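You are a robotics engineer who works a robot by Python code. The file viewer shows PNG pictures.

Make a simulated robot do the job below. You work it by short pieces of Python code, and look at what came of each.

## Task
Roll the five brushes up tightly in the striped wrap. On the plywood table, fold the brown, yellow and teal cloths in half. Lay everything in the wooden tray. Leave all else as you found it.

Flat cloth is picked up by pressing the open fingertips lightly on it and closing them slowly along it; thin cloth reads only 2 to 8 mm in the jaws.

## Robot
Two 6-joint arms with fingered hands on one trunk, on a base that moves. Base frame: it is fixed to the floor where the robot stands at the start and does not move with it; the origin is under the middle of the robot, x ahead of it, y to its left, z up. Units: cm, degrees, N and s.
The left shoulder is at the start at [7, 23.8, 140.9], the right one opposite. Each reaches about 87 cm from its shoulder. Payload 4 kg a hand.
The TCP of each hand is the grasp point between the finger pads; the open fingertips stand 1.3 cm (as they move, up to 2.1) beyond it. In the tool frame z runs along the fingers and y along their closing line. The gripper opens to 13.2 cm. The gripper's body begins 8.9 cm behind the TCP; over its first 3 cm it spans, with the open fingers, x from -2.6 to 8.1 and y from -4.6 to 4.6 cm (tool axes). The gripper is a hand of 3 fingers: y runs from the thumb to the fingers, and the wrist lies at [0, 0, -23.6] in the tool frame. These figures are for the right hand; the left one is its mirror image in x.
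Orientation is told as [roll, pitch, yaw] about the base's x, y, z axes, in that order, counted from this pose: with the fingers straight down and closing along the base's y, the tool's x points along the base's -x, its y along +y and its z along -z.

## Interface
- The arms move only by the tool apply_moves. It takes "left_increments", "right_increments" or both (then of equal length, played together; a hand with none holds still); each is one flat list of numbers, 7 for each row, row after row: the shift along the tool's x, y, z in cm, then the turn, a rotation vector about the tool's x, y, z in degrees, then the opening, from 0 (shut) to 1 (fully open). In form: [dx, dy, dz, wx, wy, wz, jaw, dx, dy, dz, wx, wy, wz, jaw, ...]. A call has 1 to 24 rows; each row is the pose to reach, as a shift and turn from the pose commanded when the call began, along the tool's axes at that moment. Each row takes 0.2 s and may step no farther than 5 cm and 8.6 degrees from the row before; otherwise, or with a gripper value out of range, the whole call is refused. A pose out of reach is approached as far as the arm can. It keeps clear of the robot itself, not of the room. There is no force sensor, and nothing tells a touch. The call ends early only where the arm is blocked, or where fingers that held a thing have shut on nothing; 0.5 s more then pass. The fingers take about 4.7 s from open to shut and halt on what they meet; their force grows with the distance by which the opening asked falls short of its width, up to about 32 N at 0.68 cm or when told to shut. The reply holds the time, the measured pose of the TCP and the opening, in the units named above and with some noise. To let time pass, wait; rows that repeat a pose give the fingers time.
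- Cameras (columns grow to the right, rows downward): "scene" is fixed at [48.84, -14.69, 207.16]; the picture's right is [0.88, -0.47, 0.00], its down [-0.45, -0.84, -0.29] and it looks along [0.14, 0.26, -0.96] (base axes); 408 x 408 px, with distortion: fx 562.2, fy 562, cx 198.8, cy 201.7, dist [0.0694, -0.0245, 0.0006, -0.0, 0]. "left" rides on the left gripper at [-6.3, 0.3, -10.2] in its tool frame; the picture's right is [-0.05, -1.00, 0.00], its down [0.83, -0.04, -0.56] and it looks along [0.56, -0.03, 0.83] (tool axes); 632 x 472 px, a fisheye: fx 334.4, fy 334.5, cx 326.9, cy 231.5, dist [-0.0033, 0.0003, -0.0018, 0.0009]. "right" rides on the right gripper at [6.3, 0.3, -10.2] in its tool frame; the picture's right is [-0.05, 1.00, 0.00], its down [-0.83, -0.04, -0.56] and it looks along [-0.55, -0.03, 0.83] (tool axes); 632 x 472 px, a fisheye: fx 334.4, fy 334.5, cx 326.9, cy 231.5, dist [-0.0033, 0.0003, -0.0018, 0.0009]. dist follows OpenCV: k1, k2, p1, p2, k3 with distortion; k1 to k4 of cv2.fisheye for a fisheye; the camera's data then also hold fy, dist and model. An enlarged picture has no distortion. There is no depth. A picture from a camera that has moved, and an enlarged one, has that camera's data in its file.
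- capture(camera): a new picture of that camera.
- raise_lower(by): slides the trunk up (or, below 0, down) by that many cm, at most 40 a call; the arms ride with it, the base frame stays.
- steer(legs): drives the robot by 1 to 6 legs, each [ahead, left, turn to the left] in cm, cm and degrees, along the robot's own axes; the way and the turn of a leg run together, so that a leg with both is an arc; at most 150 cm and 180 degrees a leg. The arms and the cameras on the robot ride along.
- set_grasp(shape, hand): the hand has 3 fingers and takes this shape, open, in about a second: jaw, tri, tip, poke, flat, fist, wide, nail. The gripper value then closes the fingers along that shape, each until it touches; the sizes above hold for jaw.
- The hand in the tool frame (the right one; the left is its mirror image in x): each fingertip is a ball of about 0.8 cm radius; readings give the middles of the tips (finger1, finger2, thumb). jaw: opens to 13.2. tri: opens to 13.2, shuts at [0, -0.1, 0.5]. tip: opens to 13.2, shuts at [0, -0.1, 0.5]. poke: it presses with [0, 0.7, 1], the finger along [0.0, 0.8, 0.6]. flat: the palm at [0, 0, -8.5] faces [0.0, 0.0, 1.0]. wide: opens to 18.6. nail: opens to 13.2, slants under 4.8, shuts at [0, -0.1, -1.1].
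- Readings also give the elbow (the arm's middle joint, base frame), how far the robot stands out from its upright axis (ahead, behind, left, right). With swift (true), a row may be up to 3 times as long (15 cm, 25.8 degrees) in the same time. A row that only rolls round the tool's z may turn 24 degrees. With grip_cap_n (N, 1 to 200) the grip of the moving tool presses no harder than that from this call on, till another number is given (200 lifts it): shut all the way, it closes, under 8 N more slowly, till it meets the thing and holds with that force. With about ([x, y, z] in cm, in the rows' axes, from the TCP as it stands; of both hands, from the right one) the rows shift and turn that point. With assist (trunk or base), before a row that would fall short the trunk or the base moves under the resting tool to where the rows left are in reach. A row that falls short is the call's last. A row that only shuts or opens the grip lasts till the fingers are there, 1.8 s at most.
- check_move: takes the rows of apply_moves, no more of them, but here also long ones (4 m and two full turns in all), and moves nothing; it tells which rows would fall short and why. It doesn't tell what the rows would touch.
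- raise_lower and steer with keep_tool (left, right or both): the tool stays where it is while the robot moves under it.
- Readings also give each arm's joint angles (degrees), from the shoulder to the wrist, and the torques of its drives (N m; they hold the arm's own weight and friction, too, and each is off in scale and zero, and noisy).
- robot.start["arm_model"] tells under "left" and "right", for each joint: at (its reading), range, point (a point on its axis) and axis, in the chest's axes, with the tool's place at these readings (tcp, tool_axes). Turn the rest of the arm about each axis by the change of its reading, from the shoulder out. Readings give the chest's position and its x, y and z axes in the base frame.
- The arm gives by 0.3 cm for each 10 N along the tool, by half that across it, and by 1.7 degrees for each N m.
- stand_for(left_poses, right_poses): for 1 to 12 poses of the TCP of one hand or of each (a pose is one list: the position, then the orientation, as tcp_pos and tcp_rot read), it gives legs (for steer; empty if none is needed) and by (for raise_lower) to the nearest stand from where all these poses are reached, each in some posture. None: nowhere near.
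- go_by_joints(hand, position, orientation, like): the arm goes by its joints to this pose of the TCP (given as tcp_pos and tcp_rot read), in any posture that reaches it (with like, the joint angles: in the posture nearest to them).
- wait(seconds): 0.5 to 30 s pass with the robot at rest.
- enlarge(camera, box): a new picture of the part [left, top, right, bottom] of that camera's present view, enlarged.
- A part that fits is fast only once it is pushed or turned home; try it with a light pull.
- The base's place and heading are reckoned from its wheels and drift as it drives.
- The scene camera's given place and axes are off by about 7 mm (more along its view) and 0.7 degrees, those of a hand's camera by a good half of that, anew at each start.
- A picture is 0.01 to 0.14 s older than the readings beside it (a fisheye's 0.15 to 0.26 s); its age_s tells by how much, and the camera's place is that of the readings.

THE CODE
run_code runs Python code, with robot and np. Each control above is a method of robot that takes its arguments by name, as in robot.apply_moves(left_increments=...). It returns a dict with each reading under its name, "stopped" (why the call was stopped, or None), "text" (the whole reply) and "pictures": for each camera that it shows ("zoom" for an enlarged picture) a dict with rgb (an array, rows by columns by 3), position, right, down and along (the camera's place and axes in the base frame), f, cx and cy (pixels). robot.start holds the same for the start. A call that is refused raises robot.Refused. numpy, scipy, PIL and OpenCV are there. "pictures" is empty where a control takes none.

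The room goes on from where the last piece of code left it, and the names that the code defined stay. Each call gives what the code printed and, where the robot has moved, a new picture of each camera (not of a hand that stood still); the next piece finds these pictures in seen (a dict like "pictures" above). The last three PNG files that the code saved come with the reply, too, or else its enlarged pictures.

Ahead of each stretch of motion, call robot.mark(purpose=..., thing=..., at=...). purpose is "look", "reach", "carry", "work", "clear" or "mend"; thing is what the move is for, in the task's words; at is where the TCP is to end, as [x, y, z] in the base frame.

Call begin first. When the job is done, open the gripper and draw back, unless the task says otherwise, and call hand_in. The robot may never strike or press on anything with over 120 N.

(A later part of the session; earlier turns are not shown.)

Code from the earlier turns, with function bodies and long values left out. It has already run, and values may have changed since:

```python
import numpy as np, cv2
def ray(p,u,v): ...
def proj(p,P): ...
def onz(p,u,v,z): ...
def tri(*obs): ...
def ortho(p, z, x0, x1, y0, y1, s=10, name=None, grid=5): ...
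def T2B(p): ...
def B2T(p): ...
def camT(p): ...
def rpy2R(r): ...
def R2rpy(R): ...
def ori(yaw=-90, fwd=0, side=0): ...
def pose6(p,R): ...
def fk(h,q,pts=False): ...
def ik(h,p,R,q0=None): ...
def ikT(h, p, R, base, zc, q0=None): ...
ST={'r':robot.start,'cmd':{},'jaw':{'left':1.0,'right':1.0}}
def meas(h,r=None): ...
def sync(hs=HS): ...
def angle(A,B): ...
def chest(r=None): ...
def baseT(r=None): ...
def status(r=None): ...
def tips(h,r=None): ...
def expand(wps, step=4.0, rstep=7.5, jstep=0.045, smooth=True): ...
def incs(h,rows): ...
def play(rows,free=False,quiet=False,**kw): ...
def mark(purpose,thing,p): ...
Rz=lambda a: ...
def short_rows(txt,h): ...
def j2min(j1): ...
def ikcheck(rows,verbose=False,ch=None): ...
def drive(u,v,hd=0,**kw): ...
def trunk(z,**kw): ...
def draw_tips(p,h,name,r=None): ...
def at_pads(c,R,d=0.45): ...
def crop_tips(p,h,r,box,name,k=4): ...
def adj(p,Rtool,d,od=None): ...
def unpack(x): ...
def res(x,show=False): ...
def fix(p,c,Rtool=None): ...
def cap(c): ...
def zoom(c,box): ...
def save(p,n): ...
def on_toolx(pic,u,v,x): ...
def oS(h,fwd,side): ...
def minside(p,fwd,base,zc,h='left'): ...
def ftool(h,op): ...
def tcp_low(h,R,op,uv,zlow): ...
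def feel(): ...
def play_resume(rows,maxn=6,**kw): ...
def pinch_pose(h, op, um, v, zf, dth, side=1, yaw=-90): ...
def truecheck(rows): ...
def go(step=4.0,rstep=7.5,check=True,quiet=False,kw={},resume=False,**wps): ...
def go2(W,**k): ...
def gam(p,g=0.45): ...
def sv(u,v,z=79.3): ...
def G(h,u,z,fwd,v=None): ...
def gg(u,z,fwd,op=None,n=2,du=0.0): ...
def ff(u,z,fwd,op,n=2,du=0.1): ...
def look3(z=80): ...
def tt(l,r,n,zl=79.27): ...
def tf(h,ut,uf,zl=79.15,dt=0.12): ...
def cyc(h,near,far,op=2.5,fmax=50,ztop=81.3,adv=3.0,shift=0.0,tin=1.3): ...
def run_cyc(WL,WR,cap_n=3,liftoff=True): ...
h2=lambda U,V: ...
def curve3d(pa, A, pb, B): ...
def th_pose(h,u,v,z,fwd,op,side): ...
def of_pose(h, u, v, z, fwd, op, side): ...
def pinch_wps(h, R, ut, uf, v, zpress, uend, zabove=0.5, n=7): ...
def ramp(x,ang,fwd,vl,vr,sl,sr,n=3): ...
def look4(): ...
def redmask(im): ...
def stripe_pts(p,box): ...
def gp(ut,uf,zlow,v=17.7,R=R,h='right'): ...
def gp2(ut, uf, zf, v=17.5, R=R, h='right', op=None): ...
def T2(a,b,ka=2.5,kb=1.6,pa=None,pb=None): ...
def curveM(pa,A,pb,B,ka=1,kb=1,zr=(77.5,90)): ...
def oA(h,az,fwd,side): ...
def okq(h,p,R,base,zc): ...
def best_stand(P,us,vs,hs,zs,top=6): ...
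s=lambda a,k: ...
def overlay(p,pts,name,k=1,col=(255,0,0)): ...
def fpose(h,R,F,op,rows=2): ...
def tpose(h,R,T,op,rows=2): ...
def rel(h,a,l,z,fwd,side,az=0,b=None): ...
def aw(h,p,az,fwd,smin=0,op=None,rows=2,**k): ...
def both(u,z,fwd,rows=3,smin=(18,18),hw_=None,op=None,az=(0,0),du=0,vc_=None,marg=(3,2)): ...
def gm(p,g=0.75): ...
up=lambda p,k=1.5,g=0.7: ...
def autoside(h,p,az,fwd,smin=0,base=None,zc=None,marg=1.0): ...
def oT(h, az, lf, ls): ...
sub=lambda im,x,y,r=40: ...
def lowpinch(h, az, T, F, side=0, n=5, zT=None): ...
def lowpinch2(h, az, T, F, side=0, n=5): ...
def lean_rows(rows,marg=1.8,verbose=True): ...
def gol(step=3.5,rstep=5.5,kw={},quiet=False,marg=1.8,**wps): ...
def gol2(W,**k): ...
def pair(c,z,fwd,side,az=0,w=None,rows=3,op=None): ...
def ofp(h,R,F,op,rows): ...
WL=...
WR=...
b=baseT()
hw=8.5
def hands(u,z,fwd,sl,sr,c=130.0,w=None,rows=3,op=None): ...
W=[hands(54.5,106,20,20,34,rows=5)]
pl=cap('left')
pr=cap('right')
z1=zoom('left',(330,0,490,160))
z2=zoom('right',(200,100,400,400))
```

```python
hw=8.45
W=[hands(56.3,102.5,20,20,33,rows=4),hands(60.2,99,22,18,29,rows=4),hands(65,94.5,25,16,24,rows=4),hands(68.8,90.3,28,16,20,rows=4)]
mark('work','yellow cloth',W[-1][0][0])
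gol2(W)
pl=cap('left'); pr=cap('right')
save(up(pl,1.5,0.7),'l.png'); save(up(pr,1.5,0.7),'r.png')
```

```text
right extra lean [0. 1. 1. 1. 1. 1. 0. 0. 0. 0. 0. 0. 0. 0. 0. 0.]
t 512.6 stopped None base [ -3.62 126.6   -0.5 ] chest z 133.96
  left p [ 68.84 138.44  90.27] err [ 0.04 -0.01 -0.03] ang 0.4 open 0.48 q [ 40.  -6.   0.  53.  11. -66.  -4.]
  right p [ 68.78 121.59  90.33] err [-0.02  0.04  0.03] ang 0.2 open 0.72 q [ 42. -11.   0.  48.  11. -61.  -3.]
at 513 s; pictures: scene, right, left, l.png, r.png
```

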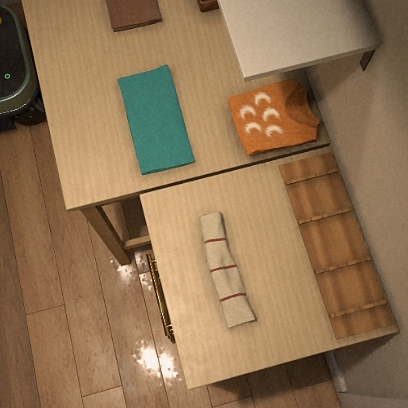

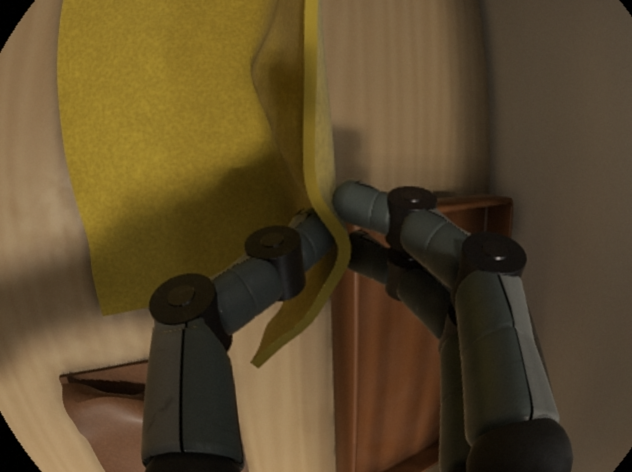

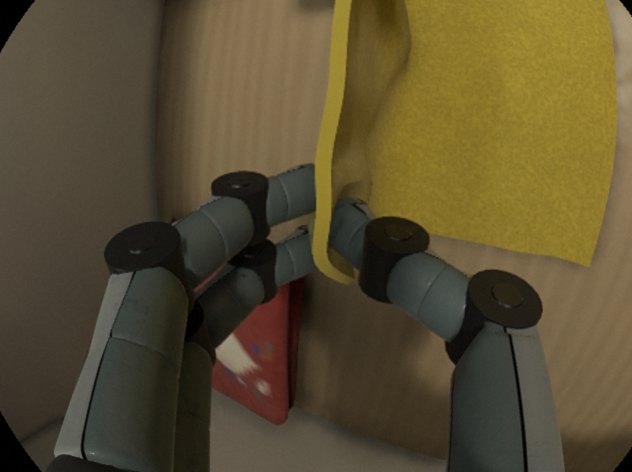

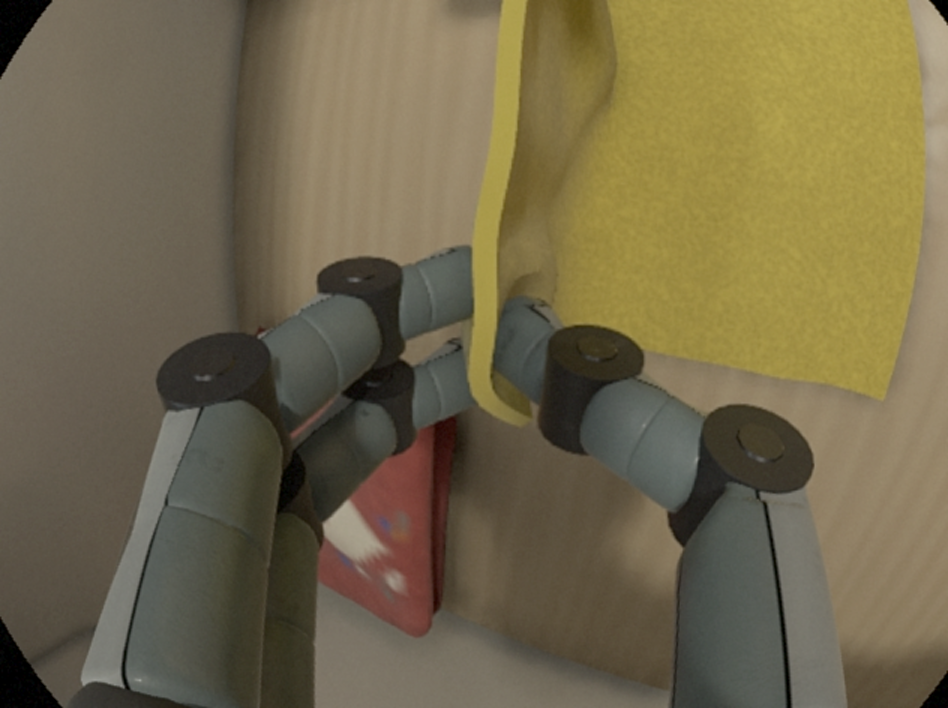

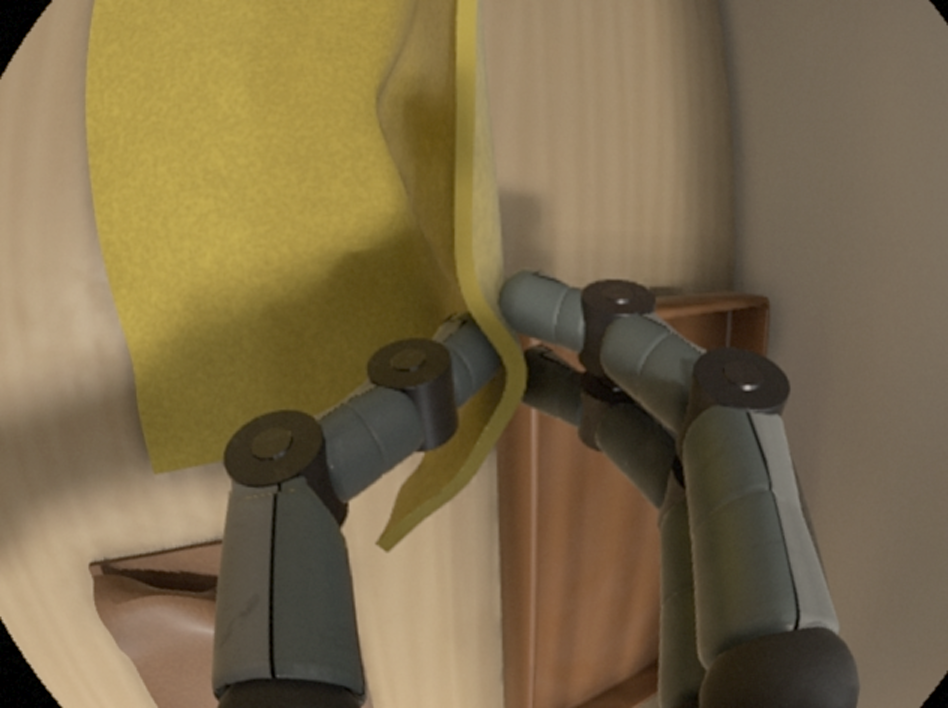

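```python
for px in [(884,400),(924,150),(910,0),(650,352)]:
    a=s(px,1.5); print('L',px,onz(pl,a[0],a[1],78.65).round(2))
for px in [(155,472),(87,120),(92,0),(225,461)]:
    a=s(px,1.5); print('R',px,onz(pr,a[0],a[1],78.65).round(2))
print(tips('left').round(2)); print(tips('right').round(2))
# held corners: rays
for p,px in ((pl,(528,415)),(pr,(383,545))):
    a=s(px,1.5); print([onz(p,a[0],a[1],z).round(1) for z in (89,90,91,92,93)])
# top edge seen by both cameras
for p,px in ((pl,(514,0)),(pl,(495,150)),(pl,(485,300)),(pr,(467,0)),(pr,(464,200)),(pr,(485,320))):
    a=s(px,1.5); print(px,[onz(p,a[0],a[1],z).round(1) for z in (89,90,91,92)])
im1=ortho(pl,78.65,45,78,108,146,s=18); im2=ortho(pr,78.65,45,78,108,146,s=18)
save(gm(np.hstack([im1,im2])),'o.png')
```

```text
L (884, 400) [ 56.1  141.75  78.65]
L (924, 150) [ 56.07 131.33  78.65]
L (910, 0) [ 56.43 124.8   78.65]
L (650, 352) [ 66.93 141.6   78.65]
R (155, 472) [ 56.79 115.32  78.65]
R (87, 120) [ 55.8  131.28  78.65]
R (92, 0) [ 55.47 137.3   78.65]
R (225, 461) [ 60.34 115.25  78.65]
[[ 69.5  137.12  90.58]
 [ 69.68 139.46  89.94]
 [ 68.32 138.4   89.73]]
[[ 69.31 122.73  90.75]
 [ 69.9  120.6   90.13]
 [ 68.23 121.71  89.77]]
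[array([ 68.4, 140.7,  89. ]), array([ 68. , 140.2,  90. ]), array([ 67.6, 139.7,  91. ]), array([ 67.2, 139.2,  92. ]), array([ 66.8, 138.7,  93. ])]
[array([ 65.3, 115.9,  89. ]), array([ 65.1, 116.6,  90. ]), array([ 65. , 117.3,  91. ]), array([ 64.8, 118. ,  92. ]), array([ 64.6, 118.8,  93. ])]
(514, 0) [array([ 69.3, 130.5,  89. ]), array([ 68.8, 131. ,  90. ]), array([ 68.3, 131.5,  91. ]), array([ 67.8, 131.9,  92. ])]
(495, 150) [array([ 69.6, 134.3,  89. ]), array([ 69.1, 134.4,  90. ]), array([ 68.6, 134.5,  91. ]), array([ 68.1, 134.6,  92. ])]
(485, 300) [array([ 69.7, 137.9,  89. ]), array([ 69.2, 137.7,  90. ]), array([ 68.7, 137.5,  91. ]), array([ 68.1, 137.2,  92. ])]
(467, 0) [array([ 69. , 131.1,  89. ]), array([ 68.5, 130.6,  90. ]), array([ 68., 130.,  91.]), array([ 67.5, 129.5,  92. ])]
(464, 200) [array([ 68.6, 125.3,  89. ]), array([ 68.1, 125.2,  90. ]), array([ 67.7, 125.1,  91. ]), array([ 67.2, 125.1,  92. ])]
(485, 320) [array([ 69., 122.,  89.]), array([ 68.5, 122.2,  90. ]), array([ 68. , 122.4,  91. ]), array([ 67.5, 122.6,  92. ])]
at 513 s; pictures: o.png
```

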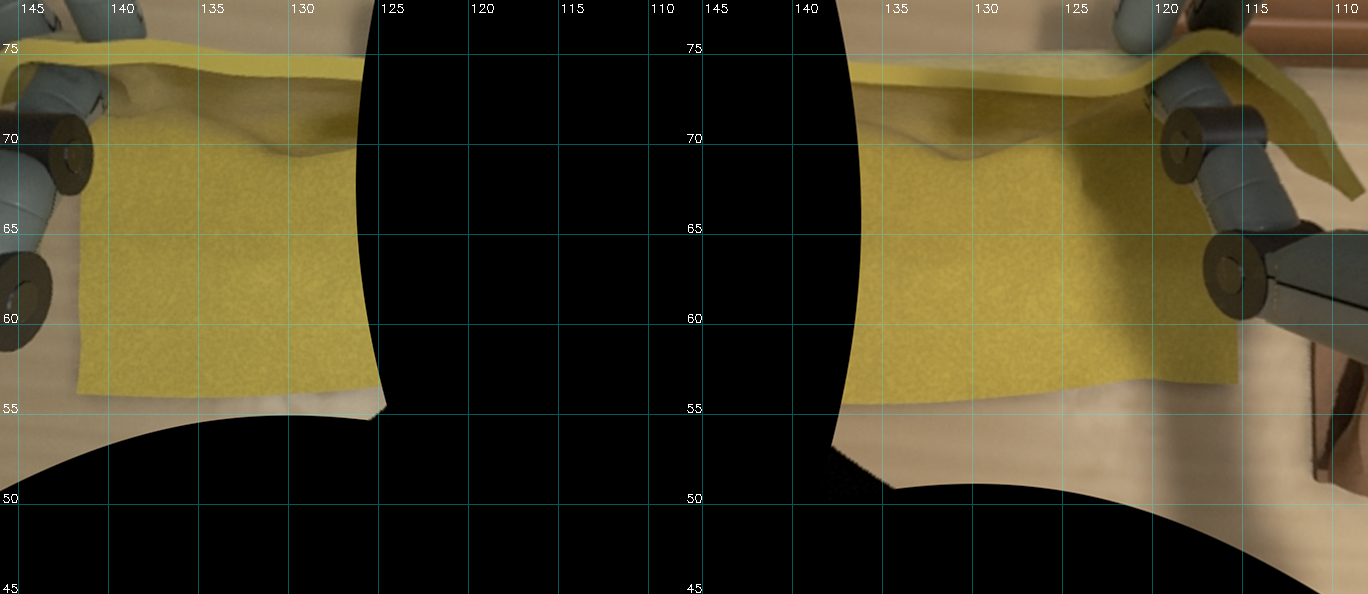

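```python
W=[hands(65.3,89.3,29,17,22,c=129.8,rows=4),hands(61.5,87.2,30,18,24,c=129.4,rows=4),hands(58.8,84.5,31,19,26,c=129.2,rows=4)]
mark('work','yellow cloth',(57.8,138.7,80.7))
gol2(W)
pl=cap('left'); pr=cap('right')
save(up(pl,1.5,0.7),'l.png'); save(up(pr,1.5,0.7),'r.png')
```

```text
right extra lean [0. 0. 0. 0. 2. 3. 4. 6. 6. 7. 6. 6.]
t 515.8 stopped None base [ -3.62 126.6   -0.5 ] chest z 133.96
  left p [ 58.75 137.67  84.56] err [-0.05  0.02  0.06] ang 0.3 open 0.48 q [ 17.  -7.   0.  78.  13. -64.  -8.]
  right p [ 58.71 120.86  84.59] err [-0.09  0.11  0.09] ang 0.4 open 0.72 q [ 18.  -8.   0.  72.  28. -61. -13.]
at 516 s; pictures: scene, right, left, l.png, r.png
```

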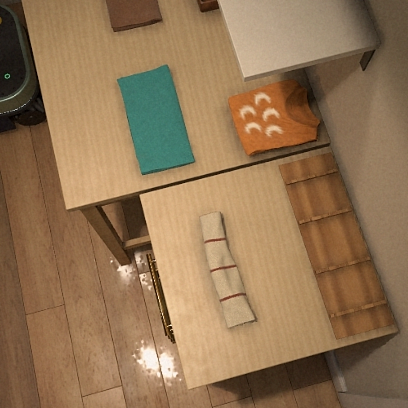

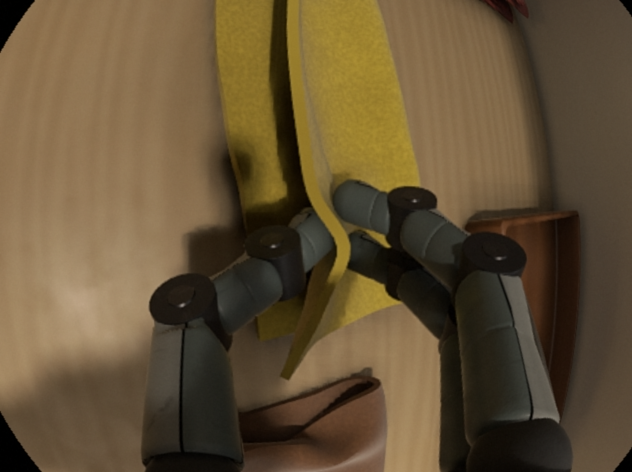

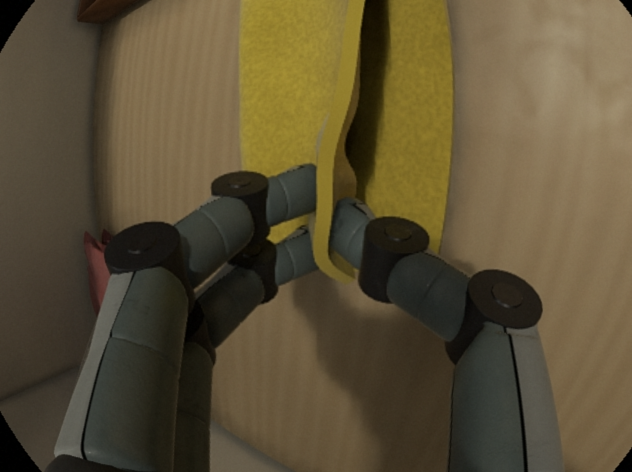

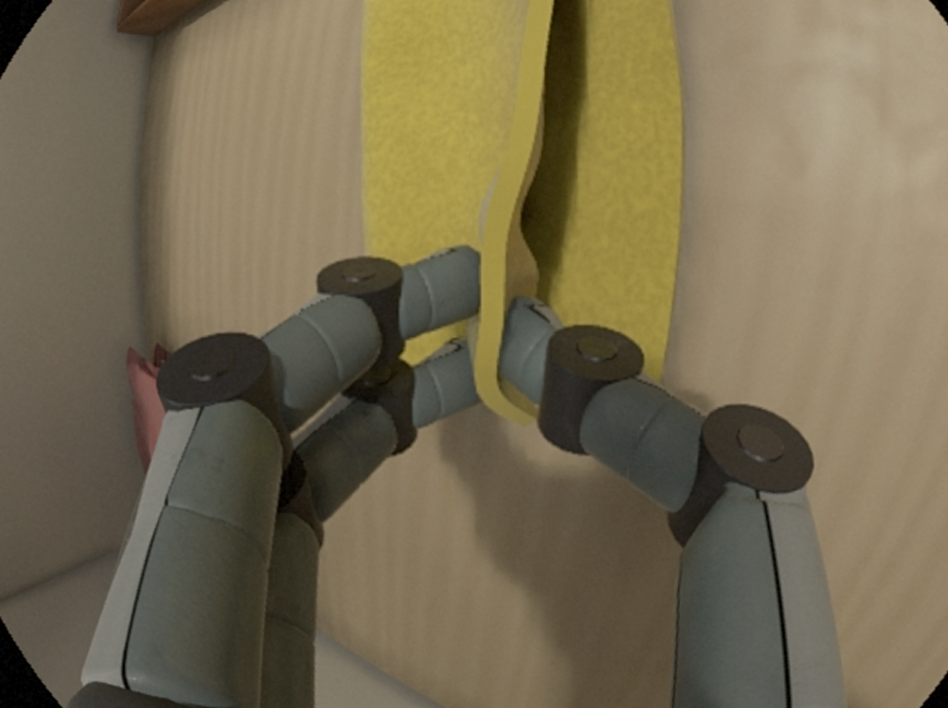

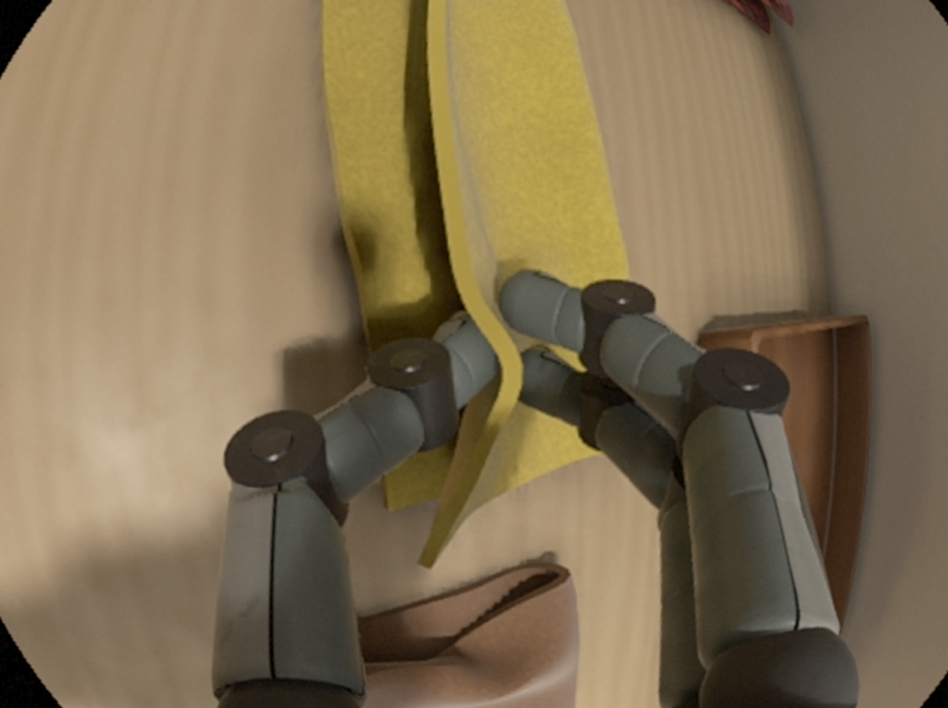

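```python
RL=oS('left',31,20); RR=oS('right',31,30)
TLf=np.array([57.4,138.6,80.35]); TRf=np.array([57.9,121.8,80.35])
WL=[tpose('left',RL,TLf+[0,-0.2,1.8],0.5,3),tpose('left',RL,TLf,0.5,3)]
WR=[tpose('right',RR,TRf+[0,-0.2,1.8],0.7,3),tpose('right',RR,TRf,0.7,3)]
WL=[(w[0],w[1],None,w[3]) for w in WL]; WR=[(w[0],w[1],None,w[3]) for w in WR]
for h,w in (('left',WL[-1]),('right',WR[-1])): print(okq(h,w[0],w[1],tuple(baseT()),134))
gol(left=WL,right=WR)
print(tips('left').round(2)); print(tips('right').round(2))
pl=cap('left'); pr=cap('right')
save(up(pl,1.5,0.7),'l.png'); save(up(pr,1.5,0.7),'r.png')
```

```text
(np.float64(6.061878078346259), array([ 16.,  -4.,   0.,  72.,  19., -59., -11.]), array([ 15., 148., 104.]))
(np.float64(1.3575200532037073), array([ 21.,  -9.,   0.,  62.,  27., -56., -18.]), array([ 17., 107., 106.]))
right extra lean [0. 1. 2. 2. 2. 2.]
t 517.4 stopped None base [ -3.62 126.6   -0.5 ] chest z 133.96
  left p [ 58.2  138.72  81.25] err [-0.01 -0.01 -0.  ] ang 0.1 open 0.48 q [ 16.  -4.   0.  73.  18. -59. -11.]
  right p [ 58.71 121.69  81.35] err [-0.1   0.08  0.07] ang 0.1 open 0.72 q [ 20.  -8.   0.  63.  30. -56. -18.]
[[ 58.81 137.4   81.68]
 [ 59.09 139.69  80.9 ]
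 [ 57.71 138.66  80.69]]
[[ 59.11 122.77  82.  ]
 [ 59.92 120.85  81.04]
 [ 58.18 121.87  80.79]]
at 517 s; pictures: scene, right, left, l.png, r.png
```

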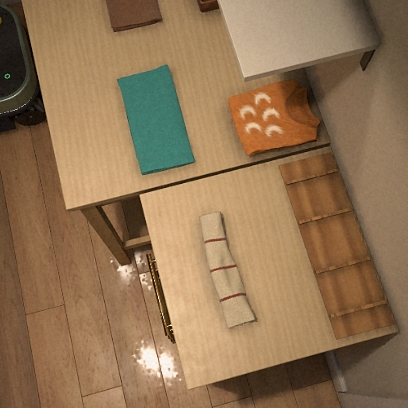

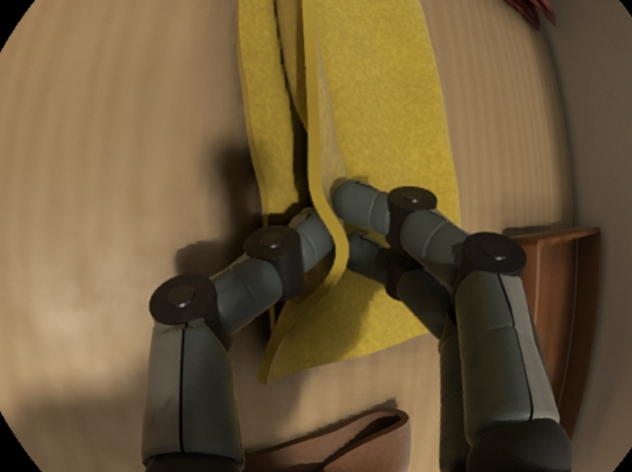

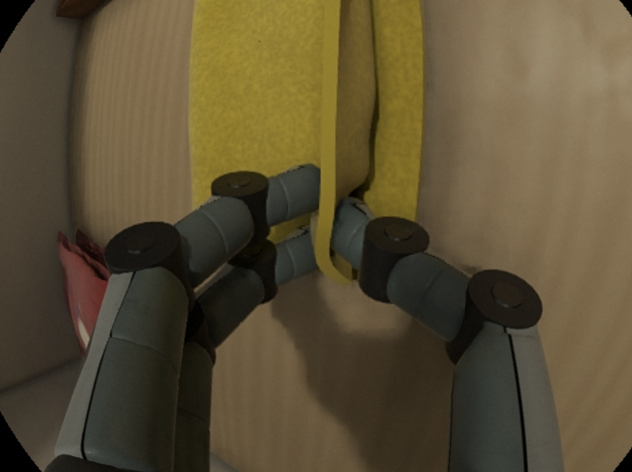

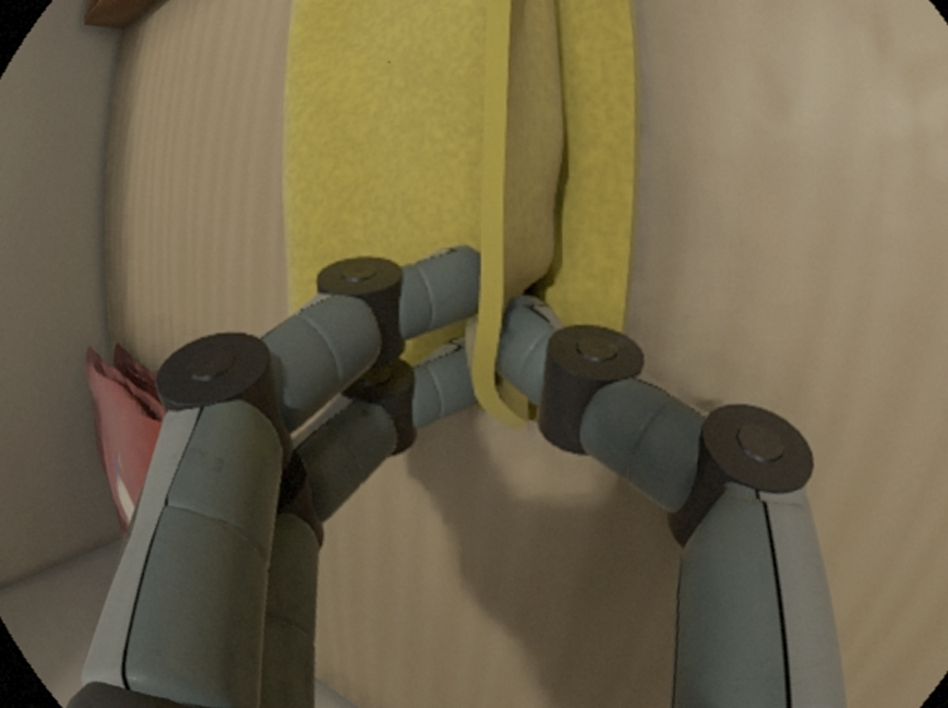

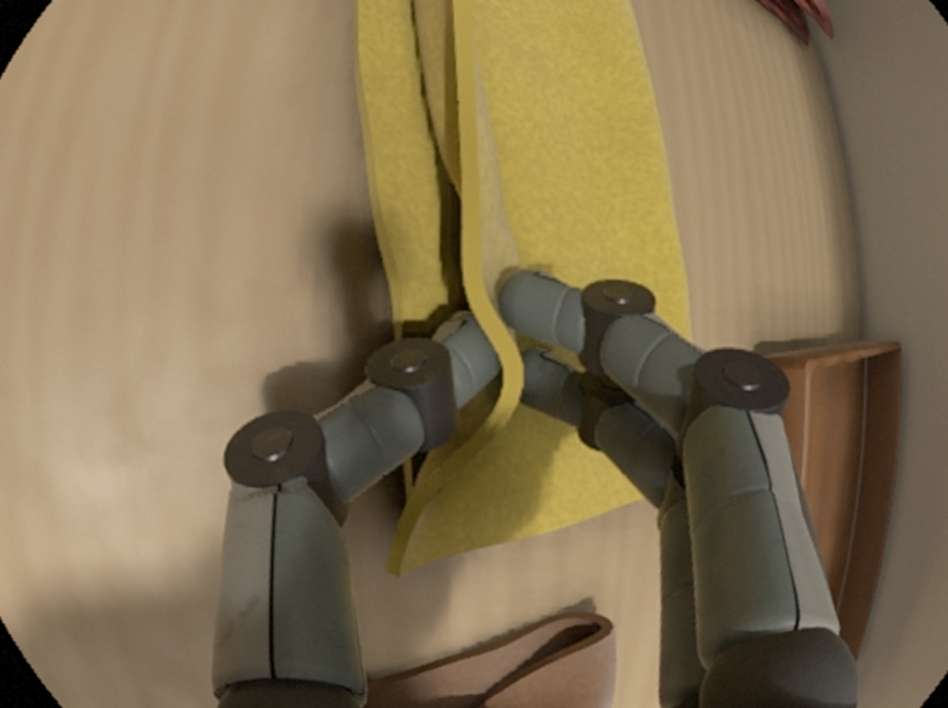

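```python
for nm,p,px,zs in (('fold',pl,(285,120),(79.0,79.3)),('belly',pl,(565,120),(78.8,79.5)),('edge',pl,(495,100),(81,82,83)),('low',pl,(636,100),(78.65,)),
    ('foldR',pr,(660,110),(79,79.3)),('bellyR',pr,(425,80),(78.8,79.5)),('edgeR',pr,(463,80),(81,82,83)),('lowR',pr,(360,80),(78.65,)),('cornerR',pr,(396,573),(79,80,81)),('sideR',pr,(640,498),(79,79.5))):
    a=s(px,1.5); print(nm,[onz(p,a[0],a[1],z).round(1) for z in zs])
```

```text
fold [array([ 68.7, 132.3,  79. ]), array([ 68.3, 132.4,  79.3])]
belly [array([ 57.8, 133.5,  78.8]), array([ 57.5, 133.7,  79.5])]
edge [array([ 58.5, 133.5,  81. ]), array([ 57.9, 133.8,  82. ]), array([ 57.4, 134.1,  83. ])]
low [array([ 56. , 133. ,  78.6])]
foldR [array([ 69. , 131.2,  79. ]), array([ 68.6, 131. ,  79.3])]
bellyR [array([ 58.1, 130.1,  78.8]), array([ 57.8, 129.7,  79.5])]
edgeR [array([ 58.3, 129. ,  81. ]), array([ 57.8, 128.4,  82. ]), array([ 57.2, 127.7,  83. ])]
lowR [array([ 56. , 129.9,  78.6])]
cornerR [array([ 56.1, 115.2,  79. ]), array([ 55.8, 115.7,  80. ]), array([ 55.5, 116.2,  81. ])]
sideR [array([ 66. , 115.2,  79. ]), array([ 65.5, 115.5,  79.5])]
at 517 s; pictures: none, as the robot has not moved
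```

```python
def minside(h,p,fwd,base,zc,az=0,marg=1.5):
    for sd in range(0,40):
        m,q,el=okq(h,np.array(p,float),oA(h,az,fwd,sd),base,zc)
        if m>marg: return sd,round(float(m),1),q.tolist(),el.tolist()
    return None
for zc in (120,124,128,134):
  for bu in (4,8,12,15):
    b=(bu,0,0)
    r=[minside('right',p,f,b,zc) for p,f in (((67.5,-9.5,80),-10),((66,-9.5,96),22),((80,-9.5,96),40),((91.3,-9.5,81),38))]
    print(zc,bu,[None if x is None else (x[0],x[1],x[3][2]) for x in r])
print({k:v for k,v in ST['r'].items() if k not in ('pictures','text')}.keys())
print(ST['r']['text'][-900:])
```

```text
120 4 [(7, 2.8, 112.0), (17, 2.0, 97.0), (4, 1.5, 102.0), None]
120 8 [(0, 3.0, 102.0), (26, 1.8, 95.0), (12, 1.9, 98.0), None]
120 12 [(18, 1.7, 96.0), (33, 1.8, 93.0), (18, 1.7, 96.0), (0, 5.3, 105.0)]
120 15 [(30, 1.8, 93.0), (36, 1.9, 91.0), (22, 1.8, 94.0), (0, 1.6, 100.0)]
124 4 [None, (18, 1.7, 100.0), (5, 1.8, 104.0), None]
124 8 [(0, 3.8, 106.0), (24, 2.1, 97.0), (13, 1.9, 101.0), None]
124 12 [(7, 1.8, 101.0), (28, 1.8, 96.0), (19, 1.8, 98.0), (5, 2.8, 112.0)]
124 15 [(14, 1.6, 98.0), (30, 2.6, 95.0), (23, 1.6, 97.0), (0, 2.6, 104.0)]
128 4 [None, (19, 1.7, 102.0), (5, 1.8, 107.0), None]
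128 8 [(0, 5.4, 112.0), (25, 1.8, 100.0), (13, 1.6, 104.0), None]
128 12 [(5, 1.9, 105.0), (28, 2.3, 99.0), (20, 1.9, 101.0), None]
128 15 [(13, 1.6, 102.0), (29, 2.0, 98.0), (24, 1.7, 100.0), (0, 4.5, 110.0)]
134 4 [None, (20, 1.6, 107.0), (3, 1.6, 113.0), None]
134 8 [None, (25, 2.1, 105.0), (13, 1.8, 109.0), None]
134 12 [(0, 2.7, 113.0), (27, 2.3, 104.0), (20, 1.6, 106.0), None]
134 15 [(9, 1.7, 109.0), (28, 2.1, 103.0), (23, 1.6, 105.0), None]
dict_keys(['stopped', 'time', 'left_tcp_pos', 'left_tcp_rot', 'left_opening', 'left_shape', 'left_fingertips', 'left_joint angles', 'left_joint torques', 'left_elbow', 'right_tcp_pos', 'right_tcp_rot', 'right_opening', 'right_shape', 'right_fingertips', 'right_joint angles', 'right_joint torques', 'right_elbow', "left joints allow a turn about the tool's z of", "right joints allow a turn about the tool's z of", 'trunk travel left (down, up)', 'robot x, y, heading', 'stands out', 'chest position', 'chest axes'])

left_joint angles: [16.2, -4.5, 0.0, 72.6, 18.1, -59.3, -10.6]
left_joint torques: [12.22, -2.44, 0.14, 6.37, 0.28, 0.31, 0.0]
left_elbow: [47.5, 140.9, 104.1]
right_tcp_pos: [84.21, 105.66, 81.35]
right_tcp_rot: [35.5, 27.2, -85.9]
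right_opening: 0.72
right_shape: jaw
right_fingertips: [[1.11, 0.66, 0.28], [-1.17, 0.89, 0.32], [0.03, -0.75, 0.26]]
right_joint angles: [20.3, -7.6, 0.0, 62.9, 29.7, -56.0, -18.4]
right_joint torques: [12.43, -2.98, 0.66, 5.5, 0.24, 0.25, 0.06]
right_elbow: [40.3, 100.7, 105.2]
left joints allow a turn about the tool's z of: [160.0, -180.0]
right joints allow a turn about the tool's z of: [190.0, -150.0]
trunk travel left (down, up): [-78.6, 15.4]
robot x, y, heading: [24.52, 124.26, -13.3]
stands out: [66.0, 26.0, 30.0, 30.0]
chest position: [24.74, 124.34, 133.96]
chest axes: [[0.9743, -0.2253, -0.0026], [0.2253, 0.9743, -0.0001], [0.0026, -0.0005, 1.0]]
at 517 s; pictures: none, as the robot has not moved
```

```python
RLc=ST['cmd']['left'][1]; RRc=ST['cmd']['right'][1]
WL=[tpose('left',RLc,(56.0,138.7,80.45),2.0,4),tpose('left',RLc,(53.2,138.7,80.9),2.2,4),((52.0,138.3,87),oS('left',22,21),2.6,3),((52.0,138.0,94),oS('left',10,18),3.0,3)]
WR=[tpose('right',RRc,(56.4,121.8,80.45),2.0,4),tpose('right',RRc,(53.6,121.6,80.9),2.2,4),((52.0,120.3,87),oS('right',22,29),2.6,3),((52.0,119.0,94),oS('right',10,26),3.0,3)]
mark('clear','yellow cloth',WL[-1][0])
gol(left=WL,right=WR)
pl=cap('left'); pr=cap('right')
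im1=ortho(pl,79.1,48,76,108,146,s=18); im2=ortho(pr,79.1,48,76,108,146,s=18)
save(gm(np.hstack([im1,im2])),'o.png')
```

```text
left extra lean [0. 0. 0. 0. 0. 0. 0. 0. 0. 0. 0. 0. 0. 1.]
right extra lean [0. 0. 0. 0. 1. 1. 1. 2. 3. 3. 4. 4. 4. 4.]
t 521.2 stopped None base [ -3.62 126.6   -0.5 ] chest z 133.96
  left p [ 52.05 137.96  93.94] err [ 0.05 -0.04 -0.06] ang 0.1 open 3.07 q [  22.   -8.    0.   93.   12. -104.    5.]
  right p [ 51.97 119.06  93.93] err [-0.03  0.06 -0.07] ang 0.3 open 2.83 q [  21.   -8.    0.   90.   23. -100.    6.]
at 521 s; pictures: scene, right, left, o.png
```

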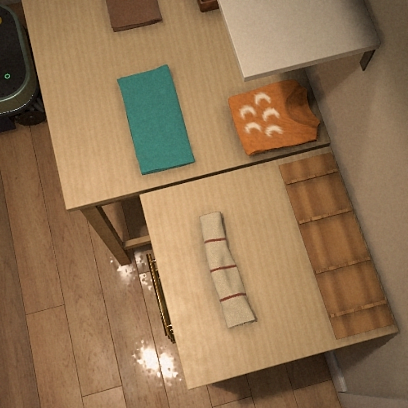

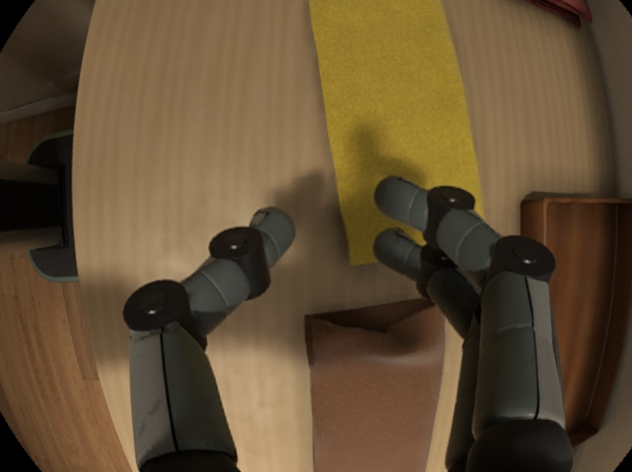

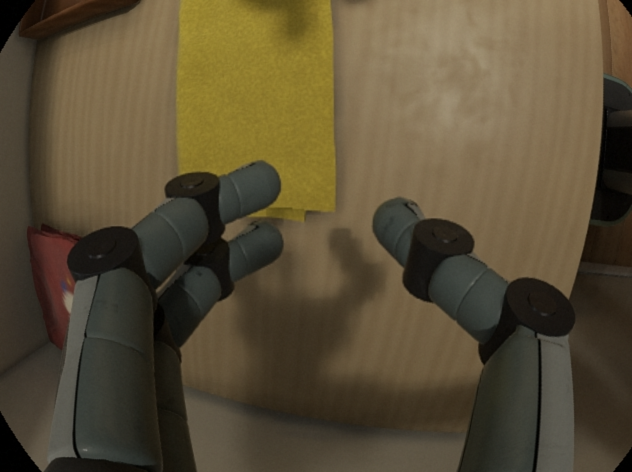

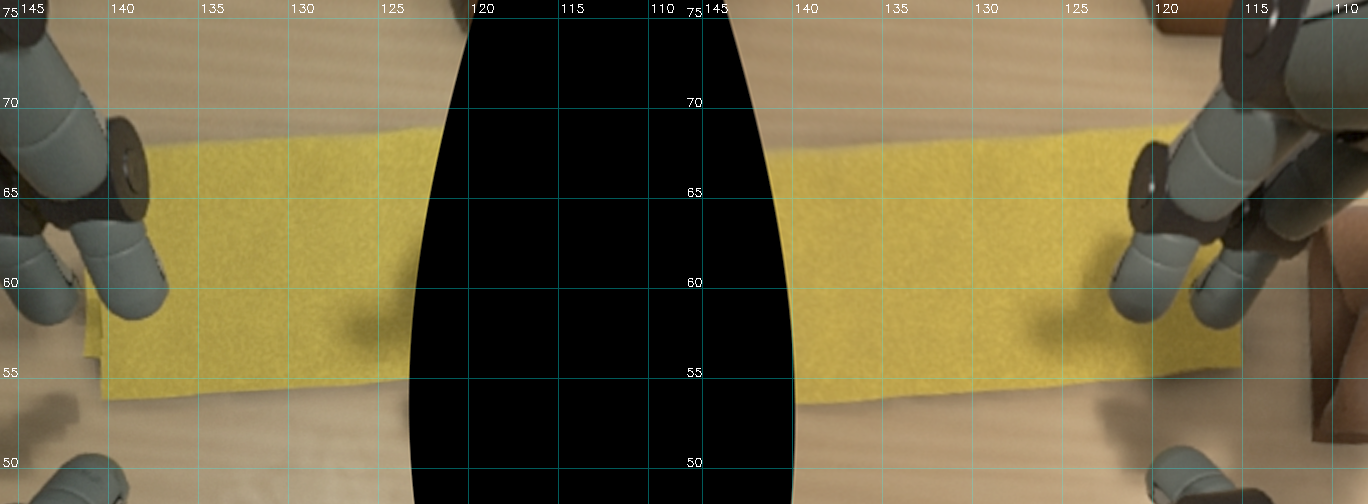

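```python
mark('reach','yellow cloth',(66.5,138.5,84.5))
trunk(124.5)
drive(11.3,127,0.3)
pl=cap('left'); pr=cap('right')
im1=ortho(pl,79.1,48,76,108,146,s=18); im2=ortho(pr,79.1,48,76,108,146,s=18)
save(gm(np.hstack([im1,im2])),'o.png')
save(up(pl,1.5,0.7),'l.png'); save(up(pr,1.5,0.7),'r.png')
print(tips('left').round(2)); print(tips('right').round(2))
```

```text
t 522.9 stopped None base [ -3.62 126.6   -0.5 ] chest z 124.48
  left p [ 52.01 138.    84.55] err [0. 0. 0.] ang 0.0 open 3.07 q [  22.   -8.    0.   93.   12. -104.    5.]
  right p [ 52.03 119.08  84.58] err [0. 0. 0.] ang 0.0 open 2.83 q [  22.   -8.    0.   90.   23. -100.    6.]
t 525.0 stopped None base [ 11.15 127.19   0.6 ] chest z 124.48
  left p [ 66.88 139.03  84.55] err [0. 0. 0.] ang 0.0 open 3.07 q [  22.   -8.    0.   93.   12. -104.    5.]
  right p [ 67.02 120.04  84.57] err [0. 0. 0.] ang 0.0 open 2.83 q [  21.   -7.    0.   90.   23. -100.    6.]
[[ 69.13 137.76  84.83]
 [ 69.29 140.05  84.03]
 [ 64.55 138.93  83.78]]
[[ 69.38 121.4   85.17]
 [ 69.43 119.2   83.94]
 [ 64.77 120.24  83.79]]
at 525 s; pictures: scene, right, left, o.png, l.png, r.png
```

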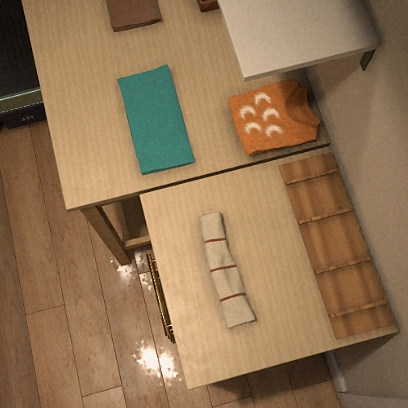

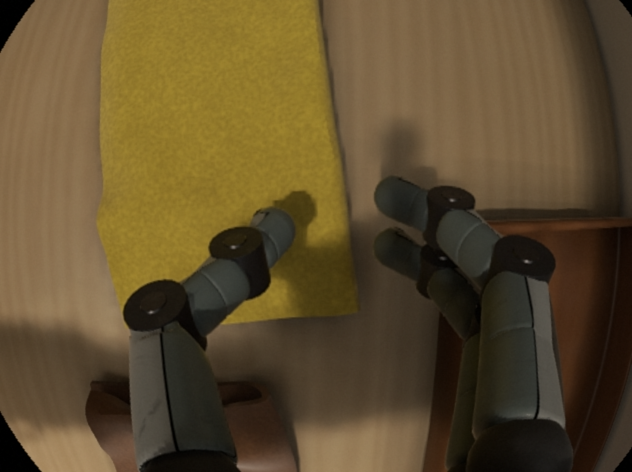

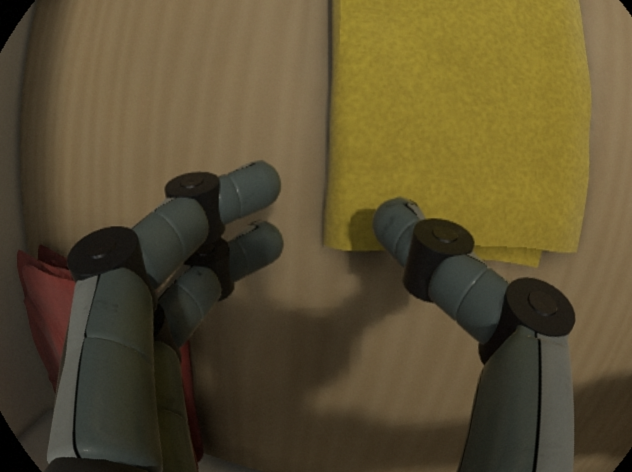

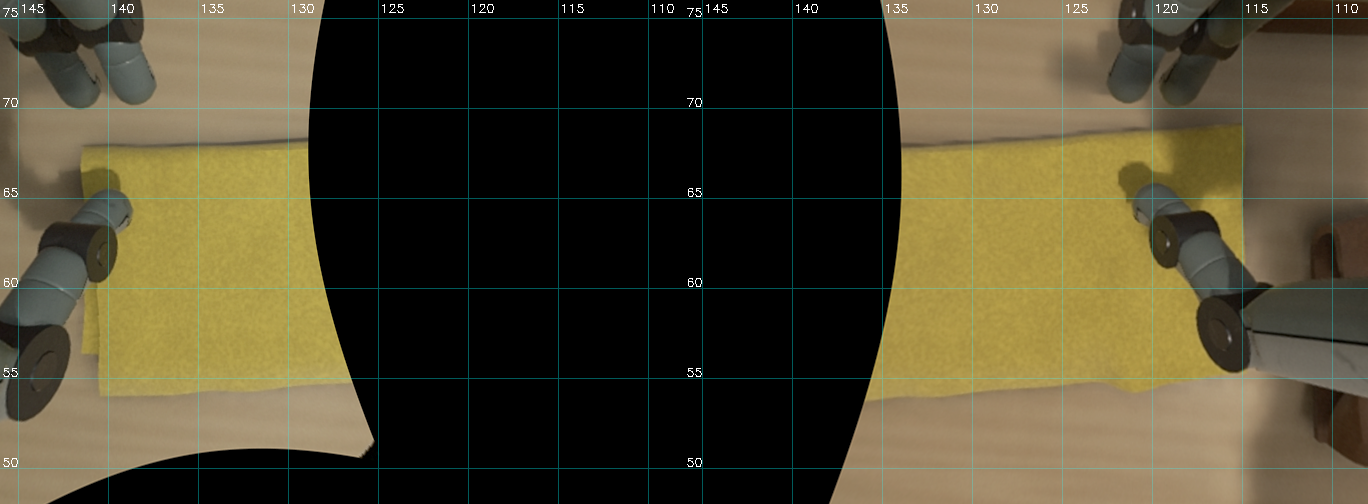

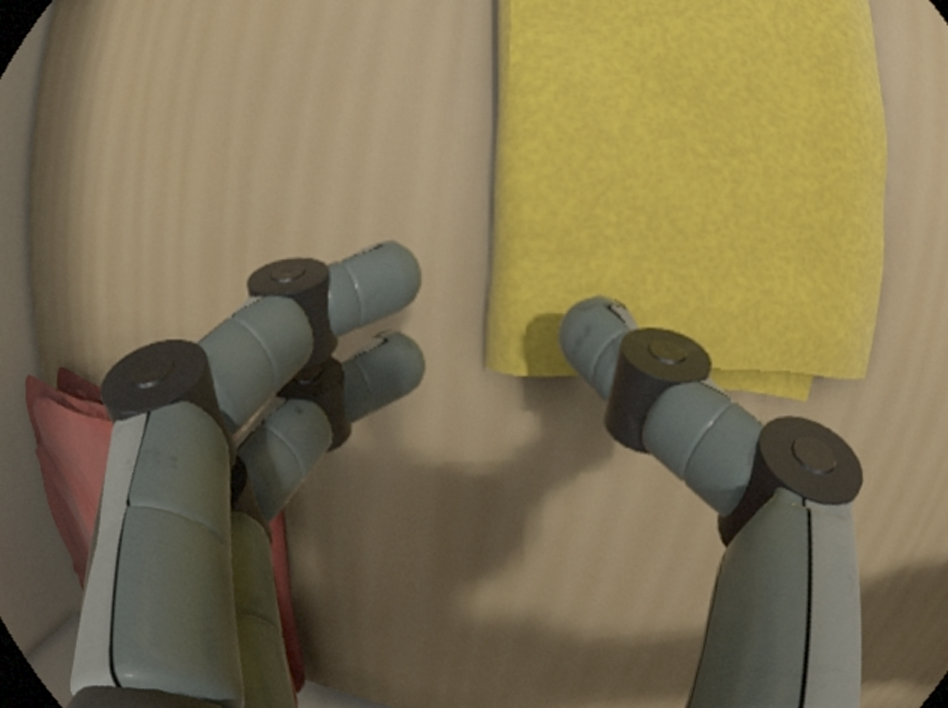

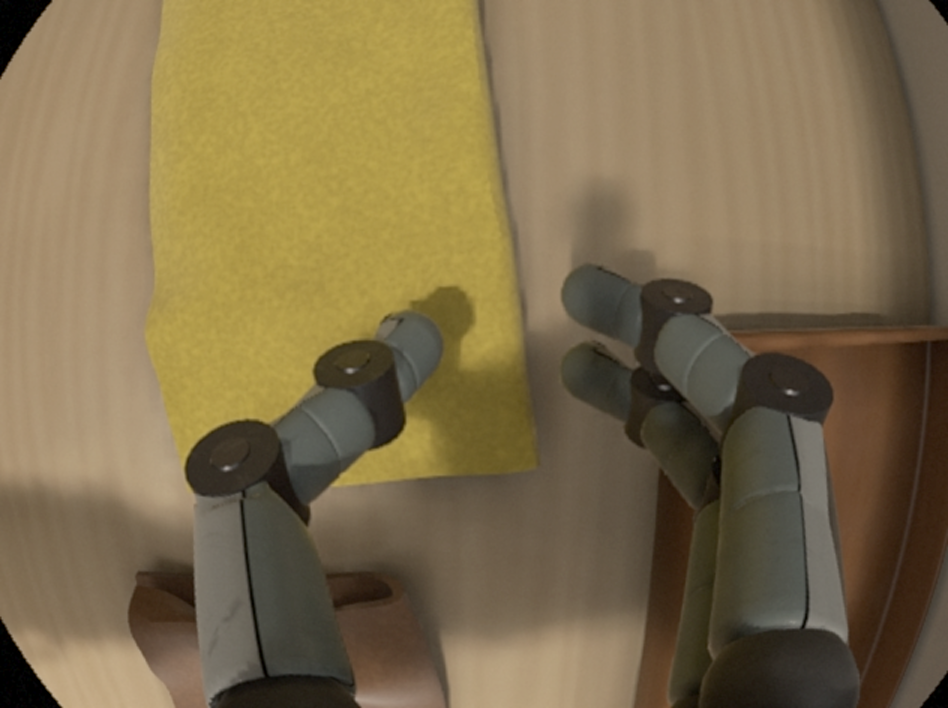

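```python
b=tuple(baseT()); zc=ST['r']['chest position'][2]
def foldpinch(h,fold_u,v,d,az,zT,side,gap=1.5,zF=79.1):
    n=np.array([np.cos(np.radians(az)),np.sin(np.radians(az)),0]); c=np.array([fold_u,v,0])
    T=c-d*n+[0,0,zT]; F=c+gap*n+[0,0,zF+1.2*np.sin(np.radians(abs(side)))]
    return T,F,lowpinch2(h,az,T,F,side)
for h,fu,v,d in (('left',67.9,137.8,3.3),('right',68.75,119.0,2.9)):
    for sd in range(0,30,2):
        T,F,W=foldpinch(h,fu,v,d,2.5,79.72,sd)
        ms=[okq(h,w[0],w[1],b,zc)[0] for w in W]
        if min(ms)>1.8: break
    print(h,sd,np.round(ms,1),T.round(2),F.round(2))
    for w in W: print('  ',w[0].round(2),round(w[2],2),(w[0]+ftool(h,max(w[2],0.2))@w[1].T).round(2).tolist(), 'fwd',np.degrees(np.arcsin(w[1][0,2])).round(1))
```

```text
left 16 [3.4 3.3 3.2 2.8 2.5 2.3] [ 64.6  137.66  79.72] [ 69.4  137.87  79.43]
   [ 67.07 137.87  80.01] 3.1 [[69.46, 136.68, 79.78], [69.34, 138.97, 79.1], [64.6, 137.66, 79.72]] fwd -0.9
   [ 66.76 137.86  80.  ] 2.48 [[68.85, 136.65, 79.76], [68.72, 138.95, 79.08], [64.6, 137.66, 79.72]] fwd -1.4
   [ 66.45 137.84  80.  ] 1.86 [[68.23, 136.62, 79.75], [68.09, 138.92, 79.07], [64.6, 137.66, 79.72]] fwd -1.9
   [ 66.14 137.83  80.01] 1.24 [[67.61, 136.59, 79.78], [67.48, 138.89, 79.1], [64.6, 137.66, 79.72]] fwd -1.9
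   [ 65.83 137.81  80.03] 0.62 [[66.99, 136.57, 79.81], [66.86, 138.86, 79.13], [64.6, 137.66, 79.72]] fwd -1.9
   [ 65.62 137.81  80.04] 0.0 [[66.57, 136.55, 79.83], [66.44, 138.85, 79.15], [64.6, 137.66, 79.72]] fwd -1.9
right 16 [3.2 3.2 3.1 2.9 2.6 2.4] [ 65.85 118.87  79.72] [ 70.25 119.07  79.43]
   [ 68.13 118.87  80.01] 2.7 [[70.21, 120.26, 79.78], [70.29, 117.96, 79.1], [65.85, 118.87, 79.72]] fwd -2.4
   [ 67.86 118.86  80.  ] 2.16 [[69.67, 120.23, 79.76], [69.74, 117.93, 79.08], [65.85, 118.87, 79.72]] fwd -2.9
   [ 67.59 118.84  80.  ] 1.62 [[69.13, 120.21, 79.74], [69.2, 117.91, 79.06], [65.85, 118.87, 79.72]] fwd -3.5
   [ 67.32 118.83  80.01] 1.08 [[68.59, 120.19, 79.77], [68.66, 117.89, 79.09], [65.85, 118.87, 79.72]] fwd -3.5
   [ 67.05 118.82  80.02] 0.54 [[68.06, 120.16, 79.8], [68.12, 117.86, 79.12], [65.85, 118.87, 79.72]] fwd -3.5
   [ 66.88 118.81  80.03] 0.0 [[67.72, 120.15, 79.82], [67.78, 117.85, 79.14], [65.85, 118.87, 79.72]] fwd -3.5
at 525 s; pictures: none, as the robot has not moved
```

```python
TLy,FLy,WL=foldpinch('left',67.9,137.8,3.3,2.5,79.72,16)
TRy,FRy,WR=foldpinch('right',68.75,119.0,2.9,2.5,79.72,16)
def pre(w,dz=1.5,rows=3): return (w[0]+[0,0,dz],w[1],w[2],rows)
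mark('reach','yellow cloth',WL[-1][0])
go(left=[pre(WL[0]),WL[0]],right=[pre(WR[0]),WR[0]],kw=dict(grip_cap_n=9))
print(tips('left').round(2)); print(tips('right').round(2))
pl=cap('left'); pr=cap('right')
save(up(pl,1.5,0.7),'l.png'); save(up(pr,1.5,0.7),'r.png')
```

```text
t 526.7 stopped None base [ 11.15 127.18   0.6 ] chest z 124.49
  left p [ 67.14 137.86  80.03] err [ 0.07 -0.01  0.02] ang 0.1 open 3.12 q [  29.   -9.    0.   75.    8. -104.    9.]
  right p [ 68.16 118.88  80.05] err [0.03 0.02 0.04] ang 0.3 open 2.62 q [  32.  -11.    0.   70.    7. -102.    5.]
[[ 69.43 136.66  79.78]
 [ 69.35 138.99  79.08]
 [ 64.7  137.7   79.76]]
[[ 70.34 120.28  79.78]
 [ 70.38 118.02  79.19]
 [ 65.95 118.86  79.68]]
at 527 s; pictures: scene, right, left, l.png, r.png
```

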